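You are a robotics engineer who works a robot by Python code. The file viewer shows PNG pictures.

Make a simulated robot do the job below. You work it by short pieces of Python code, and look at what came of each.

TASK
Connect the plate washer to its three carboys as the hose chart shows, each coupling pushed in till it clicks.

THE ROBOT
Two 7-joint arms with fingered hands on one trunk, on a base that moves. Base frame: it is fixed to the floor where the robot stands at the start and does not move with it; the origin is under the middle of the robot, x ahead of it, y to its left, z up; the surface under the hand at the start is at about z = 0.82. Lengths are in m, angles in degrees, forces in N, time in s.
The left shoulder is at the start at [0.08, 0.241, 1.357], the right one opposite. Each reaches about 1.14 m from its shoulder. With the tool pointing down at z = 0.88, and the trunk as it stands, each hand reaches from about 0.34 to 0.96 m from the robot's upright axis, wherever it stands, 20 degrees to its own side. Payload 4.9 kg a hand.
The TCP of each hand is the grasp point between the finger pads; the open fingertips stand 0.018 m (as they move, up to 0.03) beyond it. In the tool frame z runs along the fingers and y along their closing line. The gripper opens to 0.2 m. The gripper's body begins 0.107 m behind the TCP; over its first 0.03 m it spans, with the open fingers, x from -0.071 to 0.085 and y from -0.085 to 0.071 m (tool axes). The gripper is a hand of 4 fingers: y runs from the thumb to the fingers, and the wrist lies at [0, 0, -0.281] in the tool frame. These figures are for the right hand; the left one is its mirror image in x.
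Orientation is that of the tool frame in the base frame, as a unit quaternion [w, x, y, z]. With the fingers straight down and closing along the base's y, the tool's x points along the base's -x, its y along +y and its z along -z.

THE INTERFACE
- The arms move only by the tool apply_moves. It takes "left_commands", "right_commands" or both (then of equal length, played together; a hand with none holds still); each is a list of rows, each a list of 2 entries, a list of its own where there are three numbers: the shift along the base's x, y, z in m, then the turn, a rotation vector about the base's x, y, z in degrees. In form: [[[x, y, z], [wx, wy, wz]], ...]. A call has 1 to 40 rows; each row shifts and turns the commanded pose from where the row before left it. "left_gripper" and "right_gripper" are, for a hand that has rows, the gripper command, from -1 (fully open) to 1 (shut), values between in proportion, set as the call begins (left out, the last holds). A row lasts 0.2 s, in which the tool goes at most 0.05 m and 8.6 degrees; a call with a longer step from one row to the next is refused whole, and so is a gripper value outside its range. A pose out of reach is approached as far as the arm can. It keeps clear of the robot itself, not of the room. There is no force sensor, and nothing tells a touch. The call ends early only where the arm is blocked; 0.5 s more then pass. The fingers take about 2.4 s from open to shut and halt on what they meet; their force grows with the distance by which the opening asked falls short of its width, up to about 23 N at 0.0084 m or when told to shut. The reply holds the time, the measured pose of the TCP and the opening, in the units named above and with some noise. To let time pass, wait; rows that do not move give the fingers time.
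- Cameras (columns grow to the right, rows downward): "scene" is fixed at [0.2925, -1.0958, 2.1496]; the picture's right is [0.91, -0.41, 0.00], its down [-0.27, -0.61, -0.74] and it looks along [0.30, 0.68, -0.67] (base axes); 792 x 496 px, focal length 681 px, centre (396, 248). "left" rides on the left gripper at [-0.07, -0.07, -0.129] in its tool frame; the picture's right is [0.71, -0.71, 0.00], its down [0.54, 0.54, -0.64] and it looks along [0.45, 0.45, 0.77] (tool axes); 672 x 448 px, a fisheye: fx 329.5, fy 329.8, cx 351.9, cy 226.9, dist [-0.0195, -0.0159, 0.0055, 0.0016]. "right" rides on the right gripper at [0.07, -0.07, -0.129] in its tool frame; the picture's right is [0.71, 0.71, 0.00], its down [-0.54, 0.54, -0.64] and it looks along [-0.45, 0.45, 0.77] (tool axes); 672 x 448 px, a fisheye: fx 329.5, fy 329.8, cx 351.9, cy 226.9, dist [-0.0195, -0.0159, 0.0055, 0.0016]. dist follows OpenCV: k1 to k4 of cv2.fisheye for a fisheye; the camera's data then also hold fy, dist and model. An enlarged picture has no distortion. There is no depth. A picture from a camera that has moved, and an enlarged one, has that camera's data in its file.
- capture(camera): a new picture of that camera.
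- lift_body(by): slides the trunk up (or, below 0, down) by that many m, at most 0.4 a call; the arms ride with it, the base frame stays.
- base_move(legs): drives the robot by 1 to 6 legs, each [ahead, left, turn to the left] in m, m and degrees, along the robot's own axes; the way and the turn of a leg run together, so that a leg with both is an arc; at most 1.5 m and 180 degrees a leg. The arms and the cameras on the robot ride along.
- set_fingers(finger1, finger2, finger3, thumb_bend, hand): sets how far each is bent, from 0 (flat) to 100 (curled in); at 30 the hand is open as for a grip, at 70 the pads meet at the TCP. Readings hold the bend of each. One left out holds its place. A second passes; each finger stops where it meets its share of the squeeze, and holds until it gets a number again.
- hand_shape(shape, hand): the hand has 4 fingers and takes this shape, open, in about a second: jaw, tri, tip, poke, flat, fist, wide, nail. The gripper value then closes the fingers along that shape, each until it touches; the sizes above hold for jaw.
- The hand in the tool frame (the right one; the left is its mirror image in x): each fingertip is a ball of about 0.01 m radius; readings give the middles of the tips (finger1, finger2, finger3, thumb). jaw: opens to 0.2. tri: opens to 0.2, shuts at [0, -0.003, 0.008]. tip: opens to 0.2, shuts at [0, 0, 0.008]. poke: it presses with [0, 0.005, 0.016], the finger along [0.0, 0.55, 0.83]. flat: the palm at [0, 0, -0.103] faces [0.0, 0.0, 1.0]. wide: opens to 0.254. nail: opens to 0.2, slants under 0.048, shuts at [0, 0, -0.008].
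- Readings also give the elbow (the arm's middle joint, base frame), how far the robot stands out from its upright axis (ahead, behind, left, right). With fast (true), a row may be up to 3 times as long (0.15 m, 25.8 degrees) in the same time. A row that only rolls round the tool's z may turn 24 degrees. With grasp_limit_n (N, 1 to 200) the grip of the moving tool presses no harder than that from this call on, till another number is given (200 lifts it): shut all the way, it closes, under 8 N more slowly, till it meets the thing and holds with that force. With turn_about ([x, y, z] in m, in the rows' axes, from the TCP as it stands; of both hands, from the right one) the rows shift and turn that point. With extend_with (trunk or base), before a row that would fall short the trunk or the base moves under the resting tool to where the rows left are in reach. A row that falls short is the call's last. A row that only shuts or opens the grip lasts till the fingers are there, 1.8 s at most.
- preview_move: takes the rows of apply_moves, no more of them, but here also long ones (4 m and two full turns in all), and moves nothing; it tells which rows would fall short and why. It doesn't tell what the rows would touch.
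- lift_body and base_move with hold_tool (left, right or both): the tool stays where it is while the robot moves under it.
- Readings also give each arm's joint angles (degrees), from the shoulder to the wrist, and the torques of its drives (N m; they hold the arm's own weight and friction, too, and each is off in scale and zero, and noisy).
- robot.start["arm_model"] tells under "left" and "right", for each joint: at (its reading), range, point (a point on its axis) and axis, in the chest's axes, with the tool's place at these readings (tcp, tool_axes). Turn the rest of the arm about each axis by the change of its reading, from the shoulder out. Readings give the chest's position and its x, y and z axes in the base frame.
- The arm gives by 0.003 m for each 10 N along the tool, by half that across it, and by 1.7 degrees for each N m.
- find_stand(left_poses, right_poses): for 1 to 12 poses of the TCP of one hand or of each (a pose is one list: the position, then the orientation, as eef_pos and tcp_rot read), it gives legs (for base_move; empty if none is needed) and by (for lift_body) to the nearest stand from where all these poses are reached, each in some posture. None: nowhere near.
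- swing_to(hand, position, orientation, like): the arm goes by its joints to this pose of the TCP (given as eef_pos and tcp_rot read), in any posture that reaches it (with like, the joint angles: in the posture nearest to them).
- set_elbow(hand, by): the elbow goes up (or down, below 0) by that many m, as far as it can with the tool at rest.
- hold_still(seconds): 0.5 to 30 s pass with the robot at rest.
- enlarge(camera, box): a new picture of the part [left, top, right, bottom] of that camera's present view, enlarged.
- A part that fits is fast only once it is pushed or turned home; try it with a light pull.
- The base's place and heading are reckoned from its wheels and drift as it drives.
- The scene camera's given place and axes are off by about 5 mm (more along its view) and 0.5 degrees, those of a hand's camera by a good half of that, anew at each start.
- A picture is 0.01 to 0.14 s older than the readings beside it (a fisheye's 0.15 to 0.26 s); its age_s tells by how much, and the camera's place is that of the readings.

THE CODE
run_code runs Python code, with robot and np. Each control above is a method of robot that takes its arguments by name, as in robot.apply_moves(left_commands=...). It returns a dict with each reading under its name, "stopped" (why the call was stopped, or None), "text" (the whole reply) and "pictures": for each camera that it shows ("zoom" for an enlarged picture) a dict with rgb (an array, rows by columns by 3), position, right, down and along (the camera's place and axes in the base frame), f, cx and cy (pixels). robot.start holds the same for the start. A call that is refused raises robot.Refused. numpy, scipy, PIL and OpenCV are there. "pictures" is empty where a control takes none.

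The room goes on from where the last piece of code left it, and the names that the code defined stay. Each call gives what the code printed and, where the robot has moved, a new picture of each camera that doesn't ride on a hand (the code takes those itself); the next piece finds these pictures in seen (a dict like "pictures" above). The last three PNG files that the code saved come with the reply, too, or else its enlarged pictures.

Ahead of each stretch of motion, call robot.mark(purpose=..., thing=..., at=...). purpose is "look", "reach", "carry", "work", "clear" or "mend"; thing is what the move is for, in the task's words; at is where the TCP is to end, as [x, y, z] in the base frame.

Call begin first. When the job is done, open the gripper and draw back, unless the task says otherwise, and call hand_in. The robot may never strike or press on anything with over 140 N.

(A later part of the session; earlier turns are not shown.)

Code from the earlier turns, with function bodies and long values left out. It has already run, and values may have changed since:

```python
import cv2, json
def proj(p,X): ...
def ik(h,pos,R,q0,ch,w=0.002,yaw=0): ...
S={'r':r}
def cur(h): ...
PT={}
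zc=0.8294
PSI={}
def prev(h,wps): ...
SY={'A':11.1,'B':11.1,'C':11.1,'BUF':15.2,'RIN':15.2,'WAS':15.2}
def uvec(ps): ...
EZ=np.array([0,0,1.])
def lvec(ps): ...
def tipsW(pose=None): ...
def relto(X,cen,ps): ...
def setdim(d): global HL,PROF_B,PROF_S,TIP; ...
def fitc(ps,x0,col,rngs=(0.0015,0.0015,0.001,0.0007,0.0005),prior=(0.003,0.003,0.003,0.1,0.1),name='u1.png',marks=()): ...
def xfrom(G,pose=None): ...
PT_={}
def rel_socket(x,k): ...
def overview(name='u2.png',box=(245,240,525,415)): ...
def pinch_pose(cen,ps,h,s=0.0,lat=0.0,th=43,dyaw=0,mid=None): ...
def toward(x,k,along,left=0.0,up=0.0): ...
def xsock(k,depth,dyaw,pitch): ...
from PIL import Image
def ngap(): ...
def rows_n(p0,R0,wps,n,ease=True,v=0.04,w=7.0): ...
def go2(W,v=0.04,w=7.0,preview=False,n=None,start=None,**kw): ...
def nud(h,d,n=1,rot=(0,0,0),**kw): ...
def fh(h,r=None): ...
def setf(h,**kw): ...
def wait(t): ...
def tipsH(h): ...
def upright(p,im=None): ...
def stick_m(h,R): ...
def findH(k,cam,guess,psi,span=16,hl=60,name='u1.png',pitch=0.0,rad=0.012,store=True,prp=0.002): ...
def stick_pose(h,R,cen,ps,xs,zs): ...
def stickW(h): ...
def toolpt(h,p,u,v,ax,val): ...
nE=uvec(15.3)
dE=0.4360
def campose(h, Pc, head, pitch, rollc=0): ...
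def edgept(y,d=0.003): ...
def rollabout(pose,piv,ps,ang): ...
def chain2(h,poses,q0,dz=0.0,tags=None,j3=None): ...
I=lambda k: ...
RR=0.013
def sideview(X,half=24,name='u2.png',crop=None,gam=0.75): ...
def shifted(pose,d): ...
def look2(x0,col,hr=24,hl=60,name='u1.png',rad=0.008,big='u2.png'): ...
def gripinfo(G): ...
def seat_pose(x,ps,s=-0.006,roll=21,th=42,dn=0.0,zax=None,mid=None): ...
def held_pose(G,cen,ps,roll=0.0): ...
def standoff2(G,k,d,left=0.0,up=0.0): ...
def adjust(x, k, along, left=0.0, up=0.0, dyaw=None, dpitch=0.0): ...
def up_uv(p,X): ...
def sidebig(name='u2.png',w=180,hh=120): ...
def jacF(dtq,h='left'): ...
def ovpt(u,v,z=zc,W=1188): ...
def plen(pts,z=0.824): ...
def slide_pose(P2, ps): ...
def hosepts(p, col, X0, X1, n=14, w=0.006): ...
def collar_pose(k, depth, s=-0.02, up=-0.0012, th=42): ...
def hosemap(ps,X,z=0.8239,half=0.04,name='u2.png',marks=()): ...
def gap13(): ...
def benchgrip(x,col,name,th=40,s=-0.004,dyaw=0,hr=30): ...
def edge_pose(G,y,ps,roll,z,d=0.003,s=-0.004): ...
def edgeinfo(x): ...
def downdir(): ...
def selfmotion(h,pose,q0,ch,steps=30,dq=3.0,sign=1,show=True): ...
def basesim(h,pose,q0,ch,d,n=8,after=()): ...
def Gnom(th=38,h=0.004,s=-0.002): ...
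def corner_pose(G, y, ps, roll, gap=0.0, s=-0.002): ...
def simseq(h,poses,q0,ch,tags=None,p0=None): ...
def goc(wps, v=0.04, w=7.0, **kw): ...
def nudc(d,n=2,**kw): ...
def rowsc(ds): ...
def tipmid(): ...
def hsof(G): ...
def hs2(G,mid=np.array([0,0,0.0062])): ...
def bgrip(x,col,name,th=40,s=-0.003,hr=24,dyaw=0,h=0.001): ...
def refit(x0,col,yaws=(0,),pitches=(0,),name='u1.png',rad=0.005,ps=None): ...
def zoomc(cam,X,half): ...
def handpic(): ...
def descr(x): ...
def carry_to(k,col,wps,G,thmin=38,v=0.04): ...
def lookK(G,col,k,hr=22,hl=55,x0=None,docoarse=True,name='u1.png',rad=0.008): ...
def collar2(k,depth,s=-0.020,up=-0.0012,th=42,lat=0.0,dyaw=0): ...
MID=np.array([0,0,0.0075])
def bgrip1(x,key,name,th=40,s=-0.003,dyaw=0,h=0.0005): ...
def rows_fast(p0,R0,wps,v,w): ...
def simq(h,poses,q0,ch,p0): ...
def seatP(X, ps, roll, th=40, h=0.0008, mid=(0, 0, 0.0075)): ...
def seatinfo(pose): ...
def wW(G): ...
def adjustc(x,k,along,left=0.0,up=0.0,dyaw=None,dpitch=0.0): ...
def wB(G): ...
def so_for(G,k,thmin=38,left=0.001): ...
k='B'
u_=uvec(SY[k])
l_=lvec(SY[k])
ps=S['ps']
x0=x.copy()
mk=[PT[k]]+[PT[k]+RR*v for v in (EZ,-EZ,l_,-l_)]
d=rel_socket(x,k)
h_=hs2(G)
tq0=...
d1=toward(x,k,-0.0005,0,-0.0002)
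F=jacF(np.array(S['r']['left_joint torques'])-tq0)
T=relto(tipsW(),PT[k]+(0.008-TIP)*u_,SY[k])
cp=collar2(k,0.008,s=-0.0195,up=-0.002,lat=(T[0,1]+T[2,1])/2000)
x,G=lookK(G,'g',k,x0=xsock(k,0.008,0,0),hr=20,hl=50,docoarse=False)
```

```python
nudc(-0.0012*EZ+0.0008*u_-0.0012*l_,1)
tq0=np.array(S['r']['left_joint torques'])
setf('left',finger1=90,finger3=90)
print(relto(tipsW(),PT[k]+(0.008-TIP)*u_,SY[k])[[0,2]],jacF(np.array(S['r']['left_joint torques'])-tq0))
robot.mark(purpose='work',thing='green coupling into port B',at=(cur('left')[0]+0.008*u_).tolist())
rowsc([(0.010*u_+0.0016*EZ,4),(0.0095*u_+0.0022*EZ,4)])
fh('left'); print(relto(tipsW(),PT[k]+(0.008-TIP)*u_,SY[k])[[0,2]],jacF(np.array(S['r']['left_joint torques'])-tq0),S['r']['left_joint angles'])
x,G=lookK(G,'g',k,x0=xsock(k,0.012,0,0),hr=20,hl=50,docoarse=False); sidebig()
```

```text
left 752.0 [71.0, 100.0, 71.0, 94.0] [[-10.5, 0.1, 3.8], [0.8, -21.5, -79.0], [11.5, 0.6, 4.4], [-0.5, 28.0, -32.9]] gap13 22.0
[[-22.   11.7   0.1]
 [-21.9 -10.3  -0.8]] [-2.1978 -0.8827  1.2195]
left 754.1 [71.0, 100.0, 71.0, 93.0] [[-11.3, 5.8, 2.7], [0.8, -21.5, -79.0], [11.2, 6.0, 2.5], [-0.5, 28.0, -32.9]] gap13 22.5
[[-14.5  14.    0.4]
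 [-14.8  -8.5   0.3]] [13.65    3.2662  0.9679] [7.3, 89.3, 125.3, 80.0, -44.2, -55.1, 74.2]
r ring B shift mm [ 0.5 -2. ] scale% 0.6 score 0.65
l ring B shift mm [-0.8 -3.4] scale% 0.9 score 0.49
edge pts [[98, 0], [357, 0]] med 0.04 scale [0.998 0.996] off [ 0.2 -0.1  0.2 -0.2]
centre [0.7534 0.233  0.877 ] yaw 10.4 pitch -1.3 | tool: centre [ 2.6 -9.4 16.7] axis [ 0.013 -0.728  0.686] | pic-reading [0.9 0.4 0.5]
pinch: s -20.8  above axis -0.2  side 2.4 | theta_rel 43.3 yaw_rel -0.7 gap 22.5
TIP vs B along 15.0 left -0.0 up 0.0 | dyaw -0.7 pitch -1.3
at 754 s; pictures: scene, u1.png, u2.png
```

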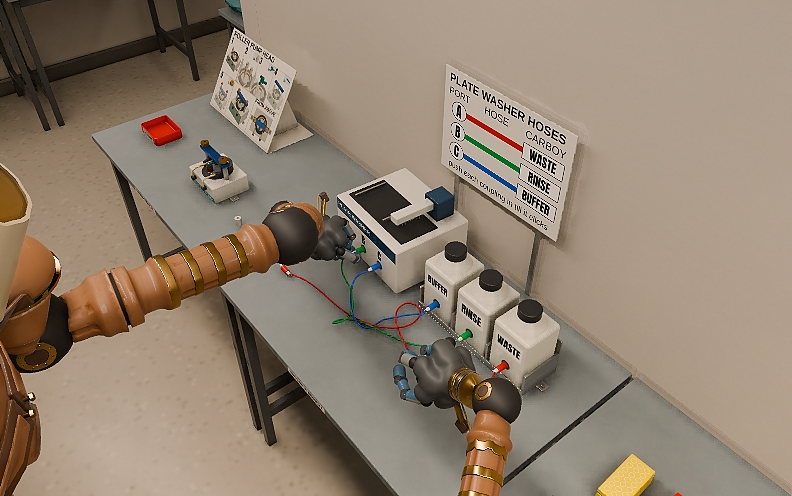

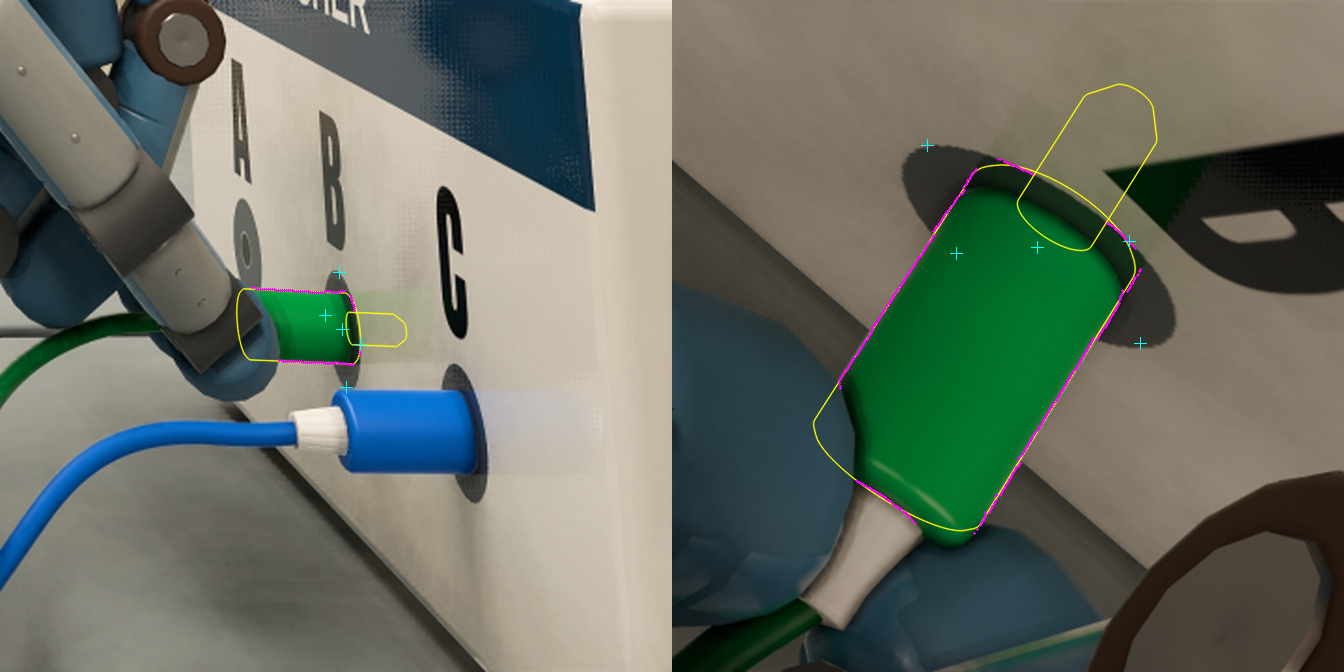

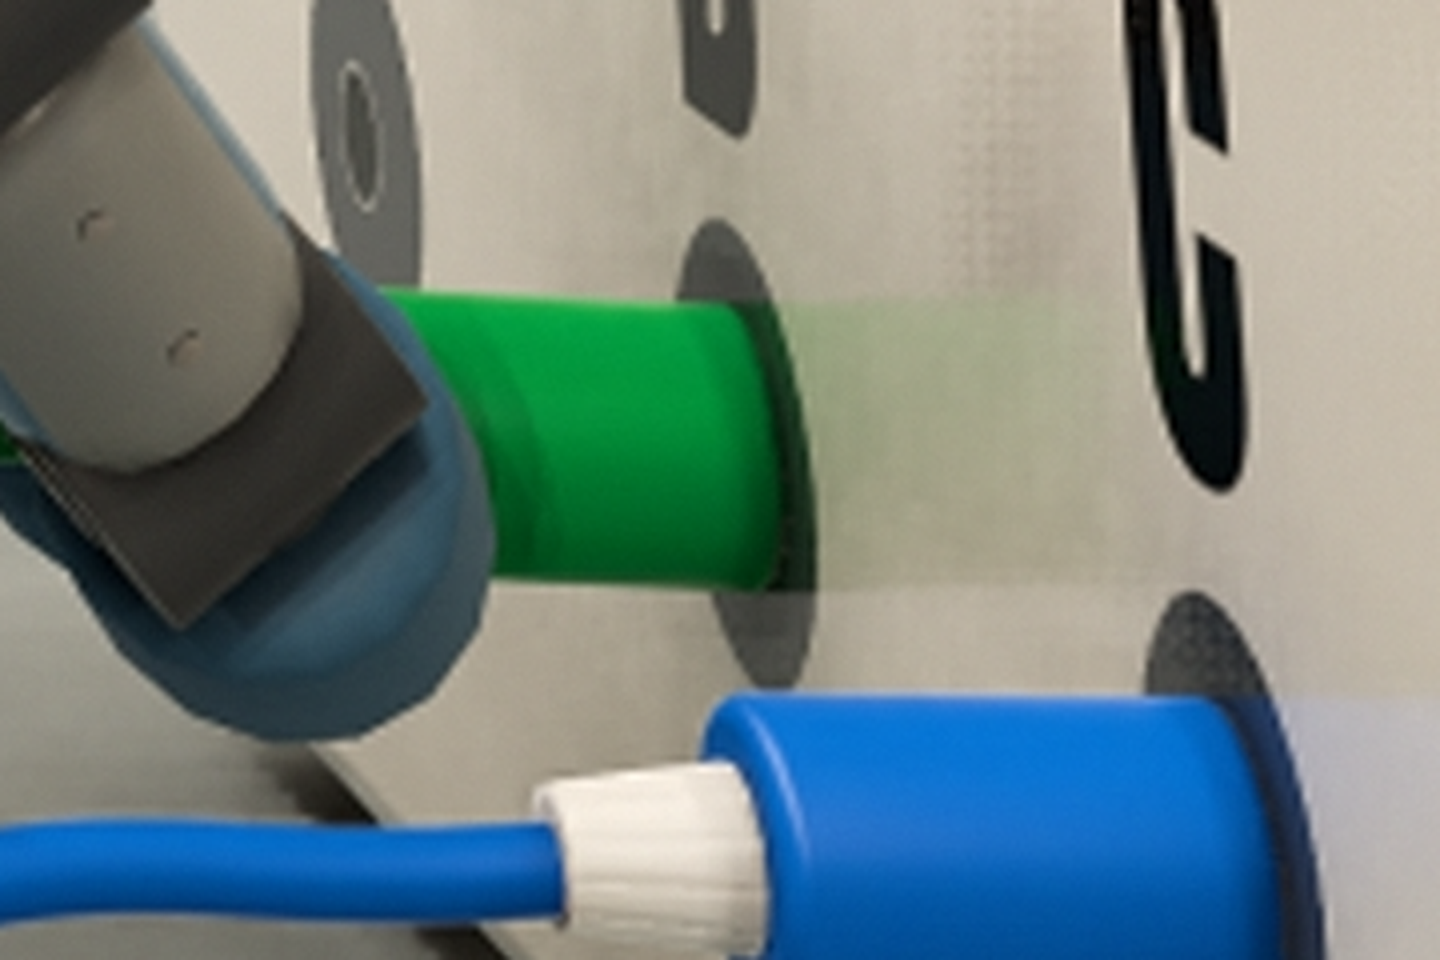

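```python
robot.mark(purpose='work',thing='green coupling in port B, pressed and tried with a light pull',at=(cur('left')[0]-0.008*u_).tolist())
rowsc([(0.004*u_+0.0003*EZ,2),(np.zeros(3),2),(-0.0225*u_-0.004*EZ,5)])
fh('left'); print(relto(tipsW(),PT[k]+(0.0128-TIP)*u_,SY[k])[[0,2]],jacF(np.array(S['r']['left_joint torques'])-tq0))
x,G=lookK(G,'g',k,x0=xsock(k,0.0128,0,0),hr=20,hl=50,docoarse=False); sidebig()
```

```text
left 756.4 [71.0, 100.0, 71.0, 95.0] [[-11.4, -2.4, 4.5], [0.2, -21.2, -77.5], [11.4, -1.2, 3.4], [-0.5, 28.0, -32.9]] gap13 22.9
[[-21.   12.4   1.3]
 [-22.7 -10.4   1.2]] [-6.7333 -3.5875  2.8513]
r ring B shift mm [ 2.5 -0.9] scale% -0.6 score 0.64
l ring B shift mm [-1.6 -2.8] scale% 1.5 score 0.63
edge pts [[97, 0], [299, 1]] med 0.04 scale [0.996 1.006] off [-0.4  0.2 -0.4  0.3]
centre [0.7525 0.2315 0.8769] yaw 12.9 pitch -2.3 | tool: centre [  1.9 -16.2  20.1] axis [-0.034 -0.71   0.704] | pic-reading [1.3 0.2 1.5]
pinch: s -21.5  above axis 1.3  side 2.6 | theta_rel 44.8 yaw_rel 1.9 gap 22.9
TIP vs B along 13.8 left -0.3 up -0.5 | dyaw 1.8 pitch -2.3
at 756 s; pictures: scene, u1.png, u2.png
```

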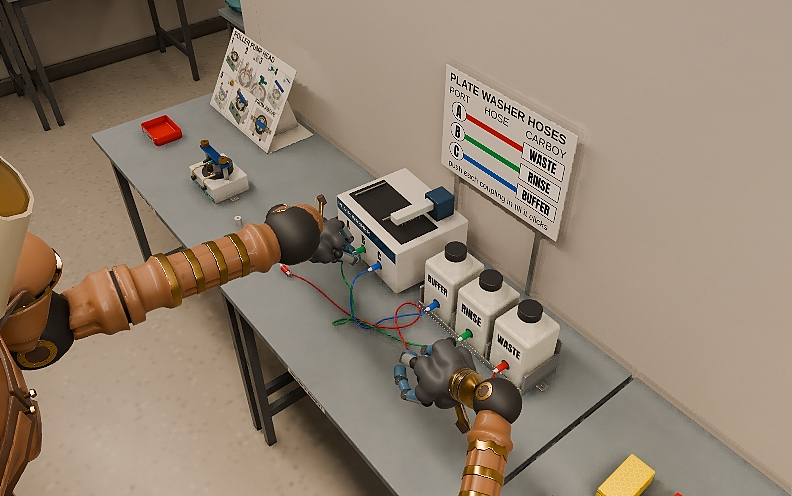

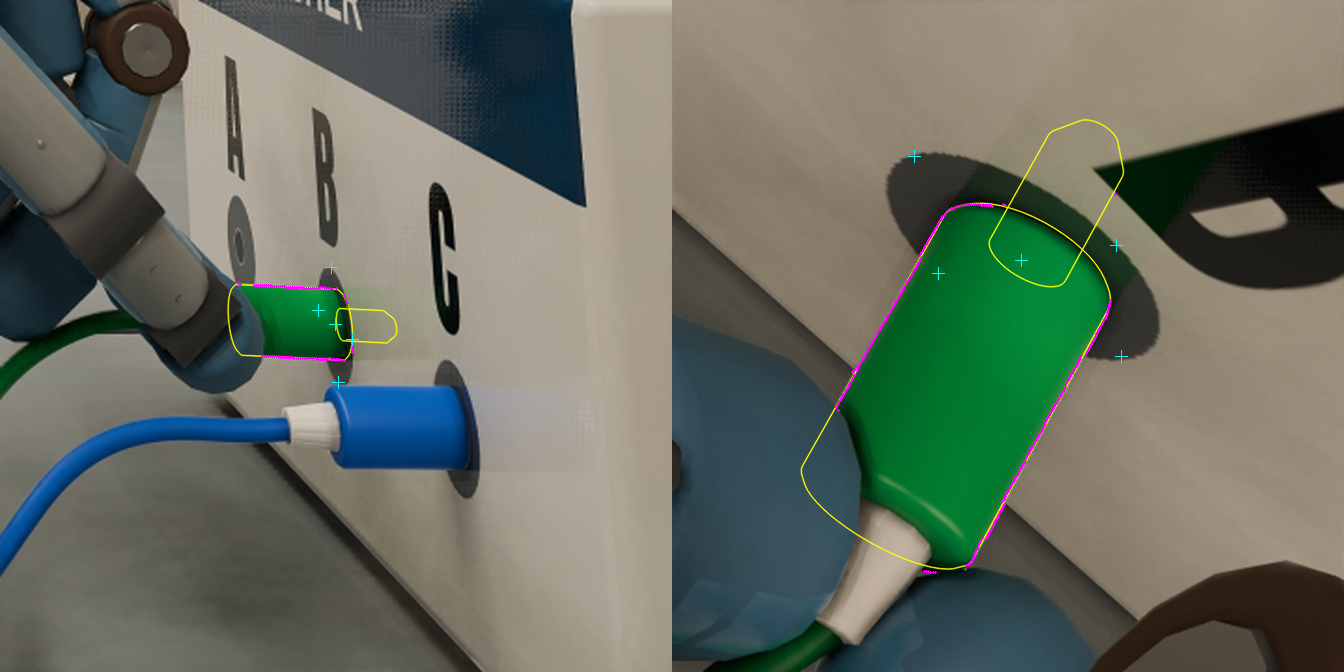

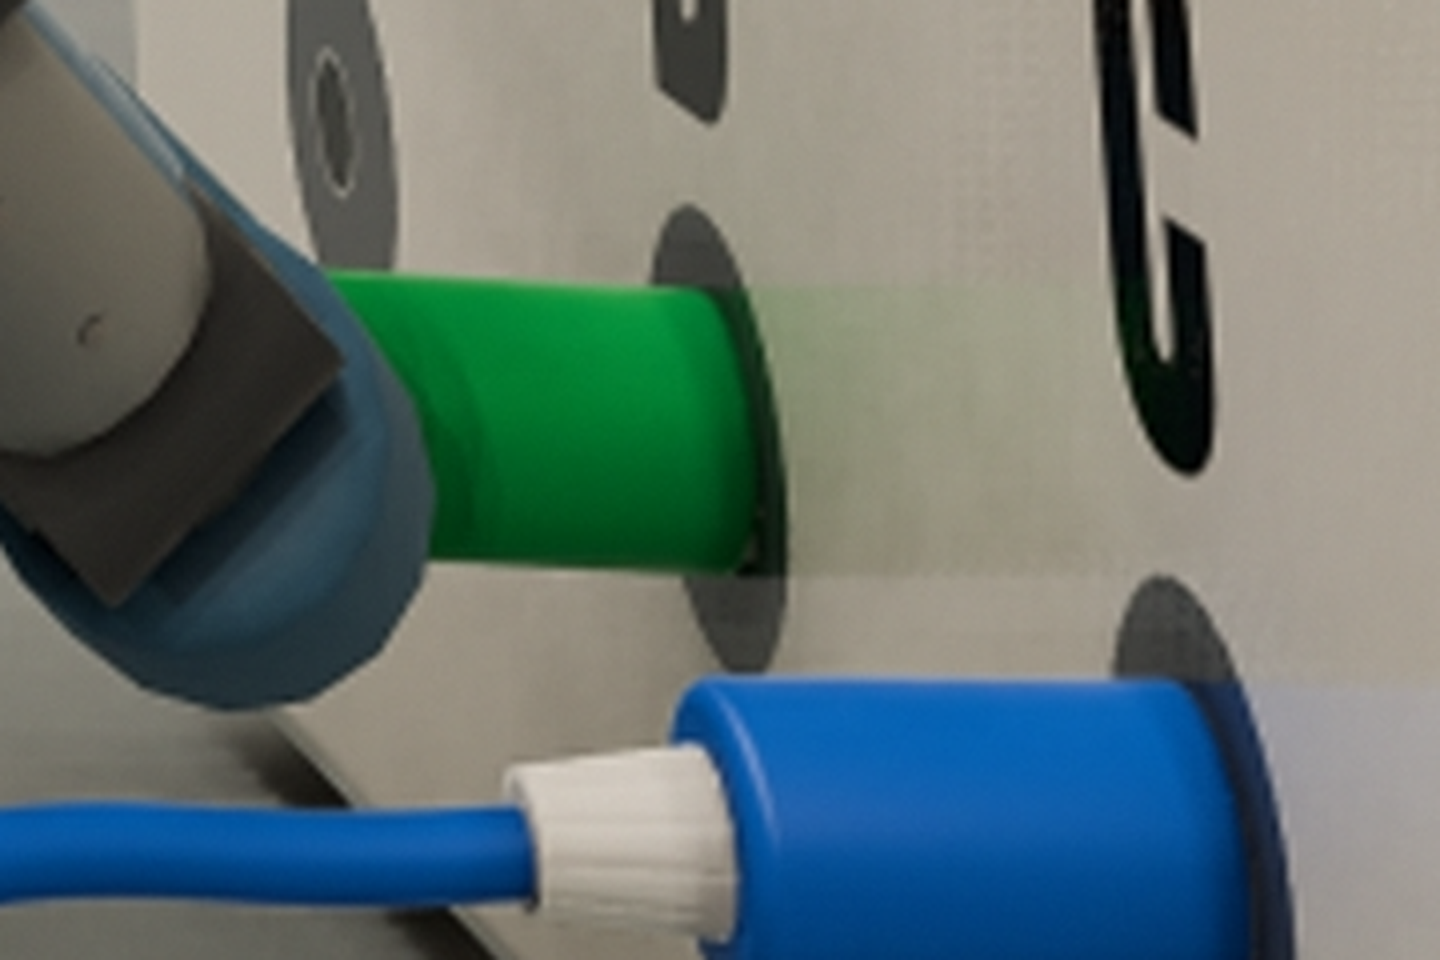

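```python
q0=np.array(S['r']['left_joint angles']); cpos=np.array(S['r']['chest position']); pose=cur('left'); c=PT_['r1']; print(c,PSI['r1'],q0)
Gt=Gnom(37,h=0.001,s=0.001)
X=edgept(0.20,0.002); X[2]=0.828
B1=[shifted(pose,-0.012*u_+0.035*EZ),pinch_pose([0.63,0.25],45,0.09,th=41,mid=MID),pinch_pose([0.56,0.28],88,0.05,th=39,mid=MID),pinch_pose(c,100,0.022,th=39,mid=MID),pinch_pose(c,100,0.002,th=39,mid=MID)]
B2=[seatP([0.47,0.26,0.84],120,-6,th=39),seatP(X,140,-18,th=39)]
def wA(G): return [held_pose(G,[0.46,0.255,0.868],108,-5),held_pose(G,[0.56,0.30,0.885],62),held_pose(G,[0.66,0.30,0.882],24)]
B3=wA(Gt)+[standoff2(Gt,'A',-0.013),standoff2(Gt,'A',0.02)]
print('from the present posture'); simseq('left',B1+B2+B3,q0,cpos,None,pose)
print('other wrist branch'); 
qs=np.array([-10,65,100,85,110,40,20.]); qs,e,_=ik('left',*B1[3],qs,cpos); print(qs.round(0),e)
simseq('left',B1[4:]+B2+B3,qs,cpos,None,B1[3])
prev('left',B1+B2);
```

```text
[0.5494 0.2914 0.8294] 102.02966522537254 [  7.   89.  125.8  81.8 -42.1 -56.3  71.7]
from the present posture
    0 [  6.  92. 125.  86. -44. -58.  72.] err 0.0000 elbow [ 0.48 -0.15  1.35]
    1 [ -1.  98. 129. 101. -34. -37.  86.] err 0.0000 elbow [ 0.49 -0.21  1.4 ]
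    2 [  6. 102. 143.  91. -26.   3. 103.] err 0.0000 elbow [ 0.48 -0.16  1.42]
    3 [ 10.  99. 146.  83. -21.  15. 106.] err 0.0000 elbow [ 0.48 -0.13  1.39]
    4 [ 10.  96. 146.  81. -21.  15. 107.] err 0.0000 elbow [ 0.48 -0.13  1.38]
    5 [  6.  98. 144.  91. -12.  16. 120.] err 0.0000 elbow [ 0.48 -0.16  1.39]
    6 [ -3.  95. 141. 101.   1.  14. 138.] err 0.0000 elbow [ 0.49 -0.23  1.36]
    7 [  5. 103. 143. 101. -19.   3. 115.] err 0.0000 elbow [ 0.48 -0.17  1.43]
    8 [  6.  99. 134.  98. -38. -25.  95.] err 0.0000 elbow [ 0.48 -0.15  1.4 ]
    9 [ 13.  94. 130.  84. -51. -47.  79.] err 0.0000 elbow [ 0.47 -0.1   1.37]
    10 [ 18.  90. 128.  70. -59. -52.  80.] err 0.0000 elbow [ 0.46 -0.06  1.34]
    11 [ 19.  89. 128.  63. -62. -50.  86.] err 0.0000 elbow [ 0.45 -0.05  1.32]
    margin 0.8
other wrist branch
[-11.  63.  96.  83.  95.  47.  35.] 1.1634829392971324e-07
    0 [-11.  62.  97.  81.  95.  46.  37.] err 0.0000 elbow [ 0.44 -0.27  1.15]
    1 [-16.  62. 100.  91.  92.  50.  54.] err 0.0000 elbow [ 0.43 -0.3   1.14]
    2 [-27.  60. 107. 101.  91.  51.  79.] err 0.0000 elbow [ 0.4  -0.37  1.12]
    3 [-19.  62. 100. 101. 107.  51.  29.] err 0.0000 elbow [ 0.42 -0.32  1.14]
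    4 [-11.  53.  88.  98. 141.  62. -25.] err 0.0000 elbow [ 0.4  -0.26  1.09]
    5 [  3.  52.  77.  84. 160.  76. -58.] err 0.0000 elbow [ 0.4  -0.17  1.09]
    6 [ 11.  55.  72.  70. 162.  77. -67.] err 0.0000 elbow [ 0.4  -0.12  1.12]
    7 [ 14.  58.  71.  63. 160.  72. -65.] err 0.0000 elbow [ 0.41 -0.1   1.13]
    margin 1.9
every row is in reach
left fingertips at the last pose, as now bent (base frame): [[0.388, 0.19, 0.83], [0.409, 0.157, 0.905], [0.404, 0.205, 0.837], [0.429, 0.166, 0.843]]
at 756 s; pictures: scene
```

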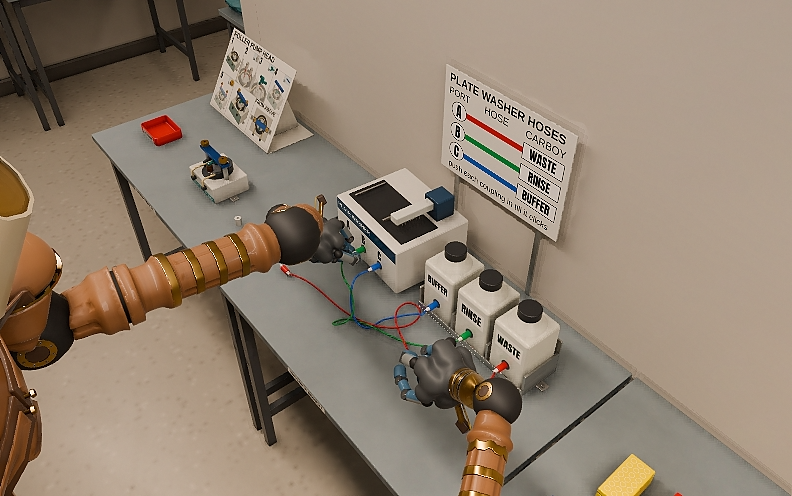

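```python
robot.mark(purpose='clear',thing='green coupling in port B',at=B1[0][0].tolist())
setf('left',finger1=66,finger3=66)
robot.mark(purpose='reach',thing='red coupling for port A',at=B1[3][0].tolist())
S['cmd']=cur('left'); goc(B1[:4],v=0.04,w=7.5); fh('left'); print(S['r']['left_joint angles'])
x=findH('r1','left',c[:2],102,span=12,hl=65,name='u1.png',rad=0.012)
print(relto(tipsW(),x[:3],np.degrees(x[3])))
p=zoomc('right',(PT['B']+PT['C'])/2-0.02*u_,20); Image.fromarray(upright(p)[130:530]).resize((1344,800),Image.LANCZOS).save('u2.png')
p=zoomc('right',np.array([0.5,0.2,0.85]),60); Image.fromarray(upright(p)).save('u3.png')
```

```text
left 757.7 [66.0, 100.0, 67.0, 95.0] [[-19.8, 0.5, 7.8], [0.2, -21.2, -77.5], [18.8, -0.3, 7.9], [-0.5, 28.0, -32.9]] gap13 38.6
left 761.3 [66.0, 100.0, 66.0, 93.0] [[-19.8, 0.5, 7.8], [0.4, -21.7, -79.3], [19.7, -0.3, 8.1], [1.1, 26.8, -34.0]] gap13 39.5
[9.6, 99.5, 146.1, 84.1, -23.5, 14.2, 107.9]
edge pts [[211, 111]] med 0.03 scale [0.997] off [ 0. -0.]
r1 left [0.5491 0.2918 0.829 ] [104.8   0. ]
[[  0.4  21.   22.3]
 [-39.1   4.2 103.8]
 [ -2.1 -18.5  22.7]
 [-48.    4.1  38. ]]
at 761 s; pictures: scene, u1.png, u2.png, u3.png
```

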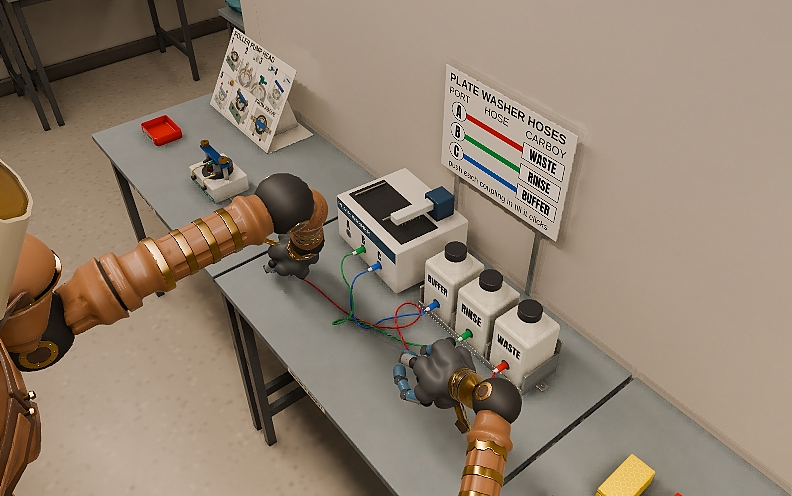

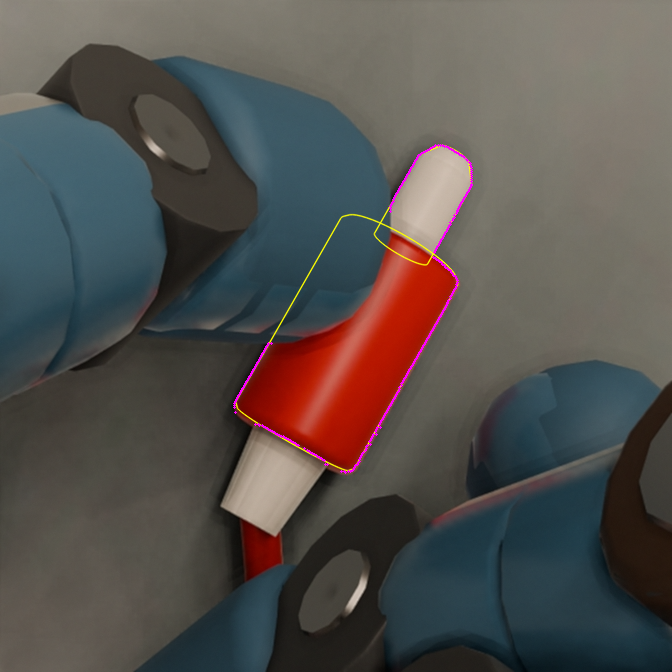

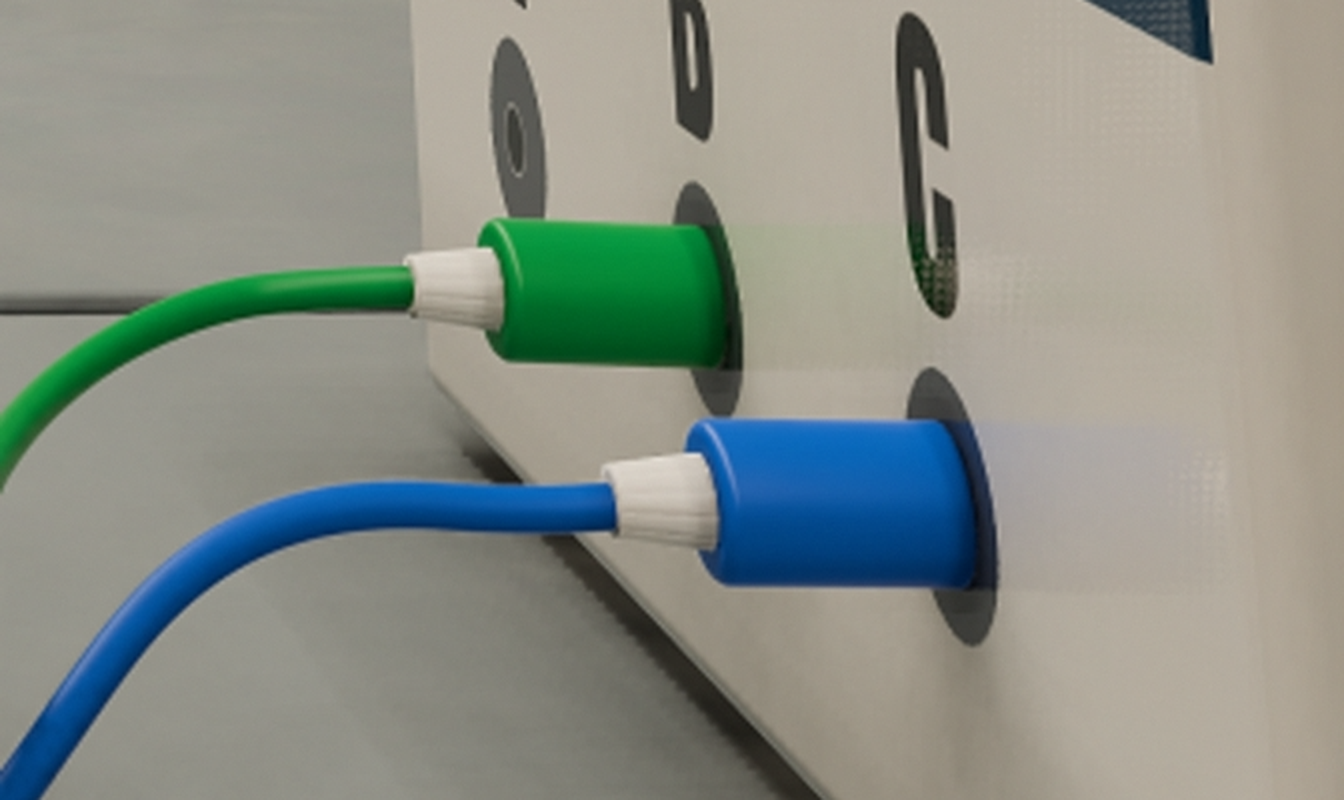

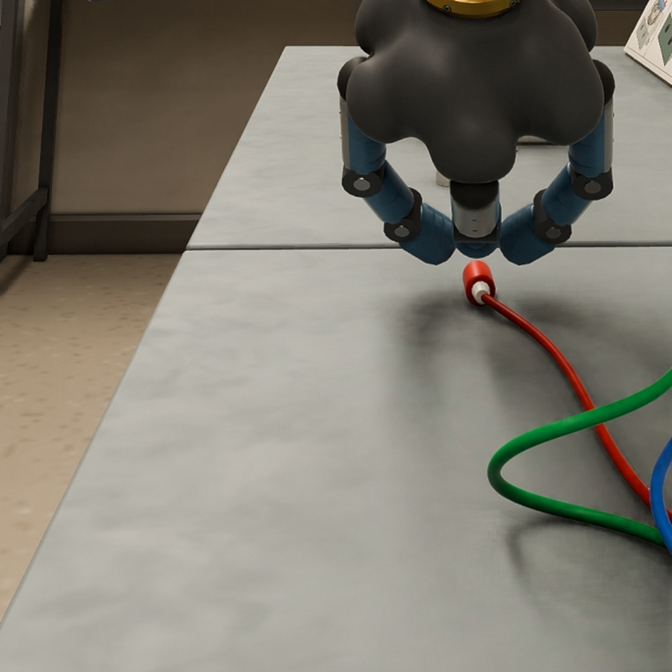

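```python
def edgefit(cam,ys,half=40):
    out=[]
    for y in ys:
        e=edgept(y,0); e[2]=0.8215; p=zoomc(cam,e,half); im=cv2.GaussianBlur(p['rgb'].astype(np.float32),(0,0),1.2)
        ds=np.arange(-0.012,0.012,0.0001); uv=np.array([proj(p,e+d*nE) for d in ds]).astype(np.float32)
        v=cv2.remap(im[...,2],uv[None,:,0],uv[None,:,1],cv2.INTER_LINEAR)[0]; g=np.gradient(v); i=np.abs(g).argmax(); out.append(ds[i]*1000)
    return np.round(out,1)
print('edge offset seen by right',edgefit('right',[-0.05,0.05,0.12,0.2,0.26],20))
S['lp0']=handpic()
x,G=bgrip1(x,'r1','red coupling for port A',th=39,s=-0.002,dyaw=0)
```

```text
edge offset seen by right [0.6 1.3 1.1 0.7 0.9]
tips [10.1161  9.9963] lag [ 0.9 -0.5  0.6] [-0.2 -1.6 -6.7] [9.9, 96.1, 145.9, 78.8, -16.0, 19.4, 105.4]
left 764.3 [69.0, 100.0, 69.0, 94.0] [[-15.9, 0.2, 4.5], [0.4, -21.7, -79.3], [12.8, -0.6, 6.4], [0.3, 28.6, -34.1]] gap13 28.8
tips [11.1638 10.0374] lag [ 0.4 -0.9  0.2]
edge pts [[219, 149]] med 0.04 scale [0.993] off [ 0. -0.]
r1 left [0.5485 0.2893 0.829 ] [106.4   0. ]
centre [0.5485 0.2893 0.829 ] yaw 106.4 pitch 0.0 | tool: centre [-1.5  1.1 10.1] axis [-0.031 -0.776  0.629] | pic-reading [0.  0.1 1.3]
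pinch: s -1.9  above axis 4.4  side 0.1 | theta_rel 39.0 yaw_rel 1.8 gap 28.8
   with nominal tips: h 3.7 s -1.7
at 764 s; pictures: scene, u1.png
```

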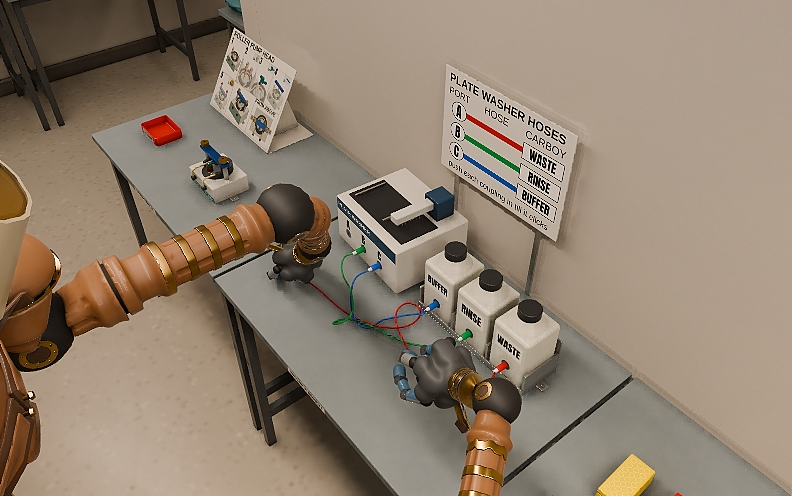

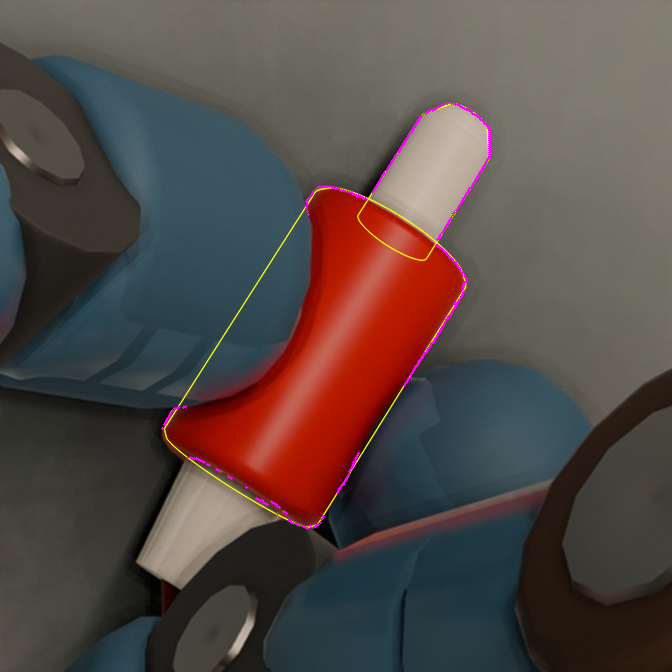

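```python
X=edgept(0.20,0.0035); X[2]=0.8286
p0,R0=S['cmd']
w0=(p0+0.009*EZ+np.array([-0.008,0.0,0]),R0)
wa=seatP(np.r_[0.465,0.255,0.841],124,-7,th=39,h=0.003); wb=seatP(X+0.004*EZ+0.004*nE,139,-17,th=39,h=0.004); wc=seatP(X,140,-18,th=39,h=0.0003)
for w_ in (wb,wc): seatinfo(w_)
rr=prev('left',[w0,wa,wb,wc])
if 'every row' in rr['text']:
    robot.mark(purpose='carry',thing='red coupling for port A, to the bench edge for a deeper grip',at=wc[0].tolist())
    goc([w0,wa,wb,wc],v=0.026,w=6); fh('left'); print((cur('left')[0]-S['cmd'][0])*1000,S['r']['left_joint angles'])
    ok=gap13()>0.027
    if ok:
        robot.mark(purpose='work',thing='red coupling, eased deeper into the pinch at the bench edge',at=wc[0].tolist())
        setf('left',finger1=66.8,finger3=66.8); print((cur('left')[0]-S['cmd'][0])*1000)
    x=findH('r1','left',X[:2]+0.002*uvec(140)[:2],140,span=24,hl=60,name='u1.png',rad=0.01); G=descr(x); gripinfo(G); q=edgeinfo(x); hs2(G,np.array([tipmid()[0],0,0.0077]))
    print(relto(tipsW(),x[:3],np.degrees(x[3])),'centre inside',(nE@x[:3]-dE)*1000)
    S['zright']=zoomc('right',x[:3],20); Image.fromarray(upright(S['zright'])).save('u2.png')
```

```text
tips inside [-5.5 16.5] heights [12.4 19.8]
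tips inside [-8.4 13.2] heights [ 4.6 12.5]
every row is in reach
left fingertips at the last pose, as now bent (base frame): [[0.391, 0.188, 0.824], [0.413, 0.158, 0.905], [0.409, 0.21, 0.833], [0.434, 0.167, 0.841]]
left 766.8 [70.0, 100.0, 69.0, 93.0] [[-14.3, -0.1, 3.5], [0.4, -21.7, -79.3], [14.4, 1.8, 5.5], [0.3, 28.6, -34.1]] gap13 28.8
[ 0.5661 -2.3153  0.9714] [-4.4, 94.5, 139.2, 101.6, 9.8, 13.8, 129.8]
left 768.3 [67.0, 100.0, 66.0, 93.0] [[-19.2, -0.3, 7.0], [0.4, -21.7, -79.3], [20.2, -0.3, 7.9], [0.3, 28.6, -34.1]] gap13 39.4
[ 0.3661 -0.1153 -0.4286]
edge pts [[226, 89]] med 0.04 scale [0.996] off [-0. -0.]
r1 left [0.4028 0.1972 0.829 ] [141.   0.]
centre [0.4028 0.1972 0.829 ] yaw 141.0 pitch 0.0 | tool: centre [-0.5  1.2  4. ] axis [-0.014 -0.781  0.624] | pic-reading [-0.   0.3 -1.2]
pinch: s 3.3  above axis -1.8  side -1.1 | theta_rel 38.6 yaw_rel 0.8 gap 39.4
axis at pinch: inside edge 2.8 height -0.4 | tips inside [-11.4  19.3] heights [-6.3 76.4  5.1 12.9]
   with nominal tips: h -2.1 s 3.2
[[  3.   17.5  -5.9]
 [-34.4  24.1  76.8]
 [  3.1 -20.2   5.5]
 [-45.5   3.8  13.3]] centre inside 4.617940565738166
at 768 s; pictures: scene, u1.png, u2.png
```

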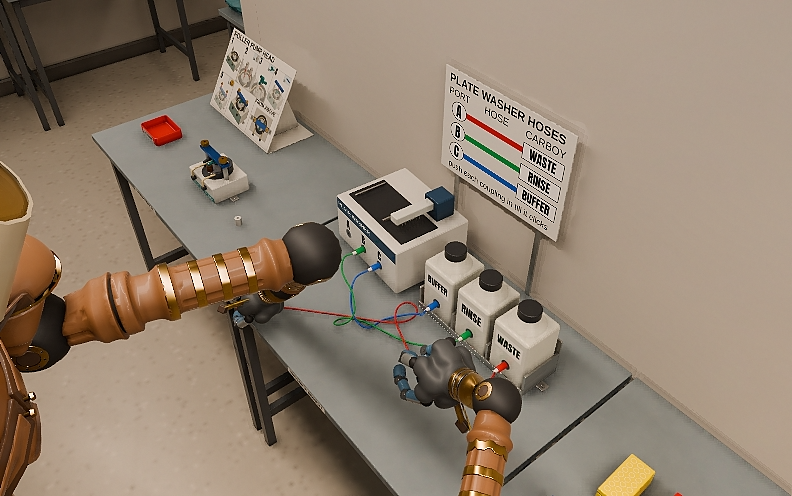

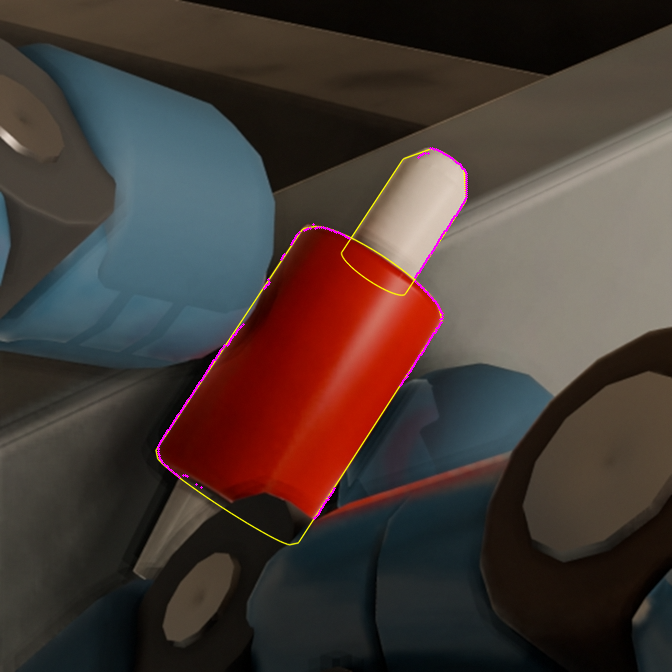

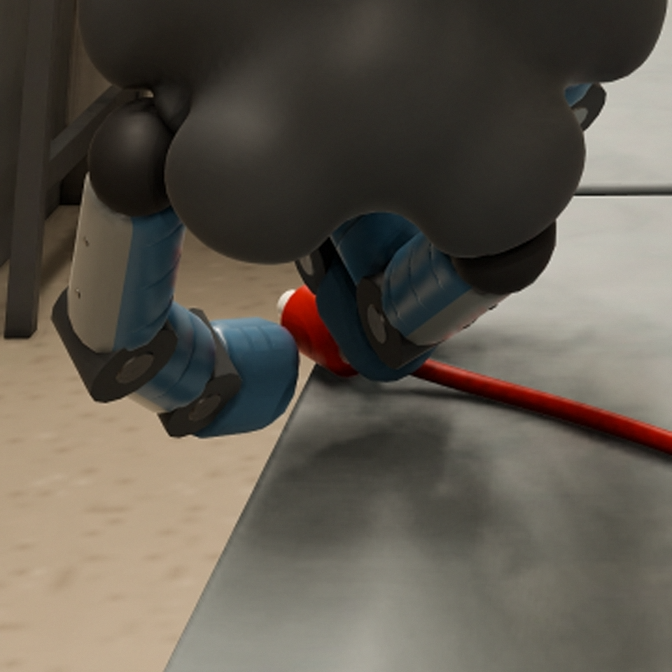

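```python
xs=x.copy()
rr=prev('left',wA(Gt)+[standoff2(Gt,'A',-0.013),standoff2(Gt,'A',0.02)])
nudc(-0.0025*uvec(141)+0.0006*EZ+0.0008*lvec(141),2)
zs=[(tipsW()[[0,2],2].mean()-zc)*1000]
setf('left',finger1=90,finger3=90); zs.append((tipsW()[[0,2],2].mean()-zc)*1000); print('tips mid over zc',zs)
x=findH('r1','left',xs[:2],141,span=8,hl=55,name='u1.png',rad=0.006,prp=0.05); G=descr(x); gripinfo(G); hs2(G); q=edgeinfo(x)
# the same picture with the coupling held in the middle between the tips instead of on the bench
p=S['zleft']; d=x[:3]-p['position']; Rl=S['lp'][1]; t=(tipmid()[0]-G[0][0])/(Rl.T@d)[0]; G2=(G[0]+Rl.T@d*t,G[1]); print('centred:'); hs2(G2)
if 0.027<gap13()<0.032 and 'every row' in rr['text']:
    Gc=(np.array([tipmid()[0],0,0.0062])-(tipmid()-G[0])@G[1]*G[1],G[1])
    p0,R0=S['cmd']; so=so_for(Gc,'A'); k='A'; u_=uvec(SY[k]); l_=lvec(SY[k])
    robot.mark(purpose='carry',thing='red coupling to port A',at=so[0].tolist())
    goc([(p0+0.016*EZ+0.001*nE,R0)]+wA(Gc)+[so],v=0.045,w=8.0)
    fh('left'); print(S['r']['left_joint angles'])
    # first guess: the grip as the hand camera sees it, kept at the predicted distance
    x0=xfrom(Gc); pl=zoomc('left',x0[:3],55)
    x,G=lookK(Gc,'r','A',hr=19,hl=55,x0=x0,docoarse=False,name='u2.png'); hs2(G); sidebig('u3.png',w=240,hh=160)
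```

```text
every row is in reach
left fingertips at the last pose, as now bent (base frame): [[0.739, 0.331, 0.877], [0.709, 0.306, 0.959], [0.747, 0.293, 0.877], [0.697, 0.303, 0.893]]
left 770.5 [69.0, 100.0, 69.0, 92.0] [[-15.3, -0.2, 6.3], [0.2, -22.5, -79.9], [15.3, 0.2, 5.6], [0.3, 28.6, -34.1]] gap13 30.6
tips mid over zc [np.float64(-1.1761154475330438), np.float64(0.09174850129456402)]
edge pts [[255, 99]] med 0.04 scale [1.] off [ 0. -0.]
r1 left [0.4038 0.1946 0.829 ] [143.2   2.4]
centre [0.4038 0.1946 0.829 ] yaw 143.2 pitch 2.4 | tool: centre [-0.4  0.7  5.8] axis [-0.038 -0.812  0.583] | pic-reading [ 0.7 -0.9 -0. ]
pinch: s 0.7  above axis 0.3  side -0.5 | theta_rel 35.7 yaw_rel 2.2 gap 30.6
   with nominal tips: h 0.1 s 0.8
axis at pinch: inside edge 3.8 height -0.3 | tips inside [-7.8 16.5] heights [-4.7 77.2  4.9 12.8]
centred:
   with nominal tips: h 1.0 s 0.7
left 775.0 [69.0, 100.0, 69.0, 93.0] [[-15.3, -0.2, 6.3], [0.2, -22.5, -79.9], [15.3, 0.2, 5.6], [0.3, 28.6, -34.1]] gap13 30.6
[16.9, 88.2, 123.8, 69.9, -55.3, -56.4, 78.8]
r ring A shift mm [ 0.2 -1.9] scale% -3.2 score 0.76
l ring A shift mm [-2.5 -3.5] scale% 0.8 score 0.82
edge pts [[12, 5], [261, 106]] med 0.02 scale [0.995 1.   ] off [ 0.2 -0.1  0.2 -0.1]
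centre [0.7096 0.3042 0.8757] yaw 11.2 pitch 2.4 | tool: centre [2.9 0.8 4. ] axis [-0.039 -0.814  0.58 ] | pic-reading [0.9 0.3 1.8]
pinch: s 1.9  above axis -1.2  side 2.8 | theta_rel 35.5 yaw_rel 2.2 gap 30.6
TIP vs A along -14.1 left -1.0 up 0.0 | dyaw 0.1 pitch 2.4
   with nominal tips: h -1.4 s 2.1
at 775 s; pictures: scene, u1.png, u2.png, u3.png
```

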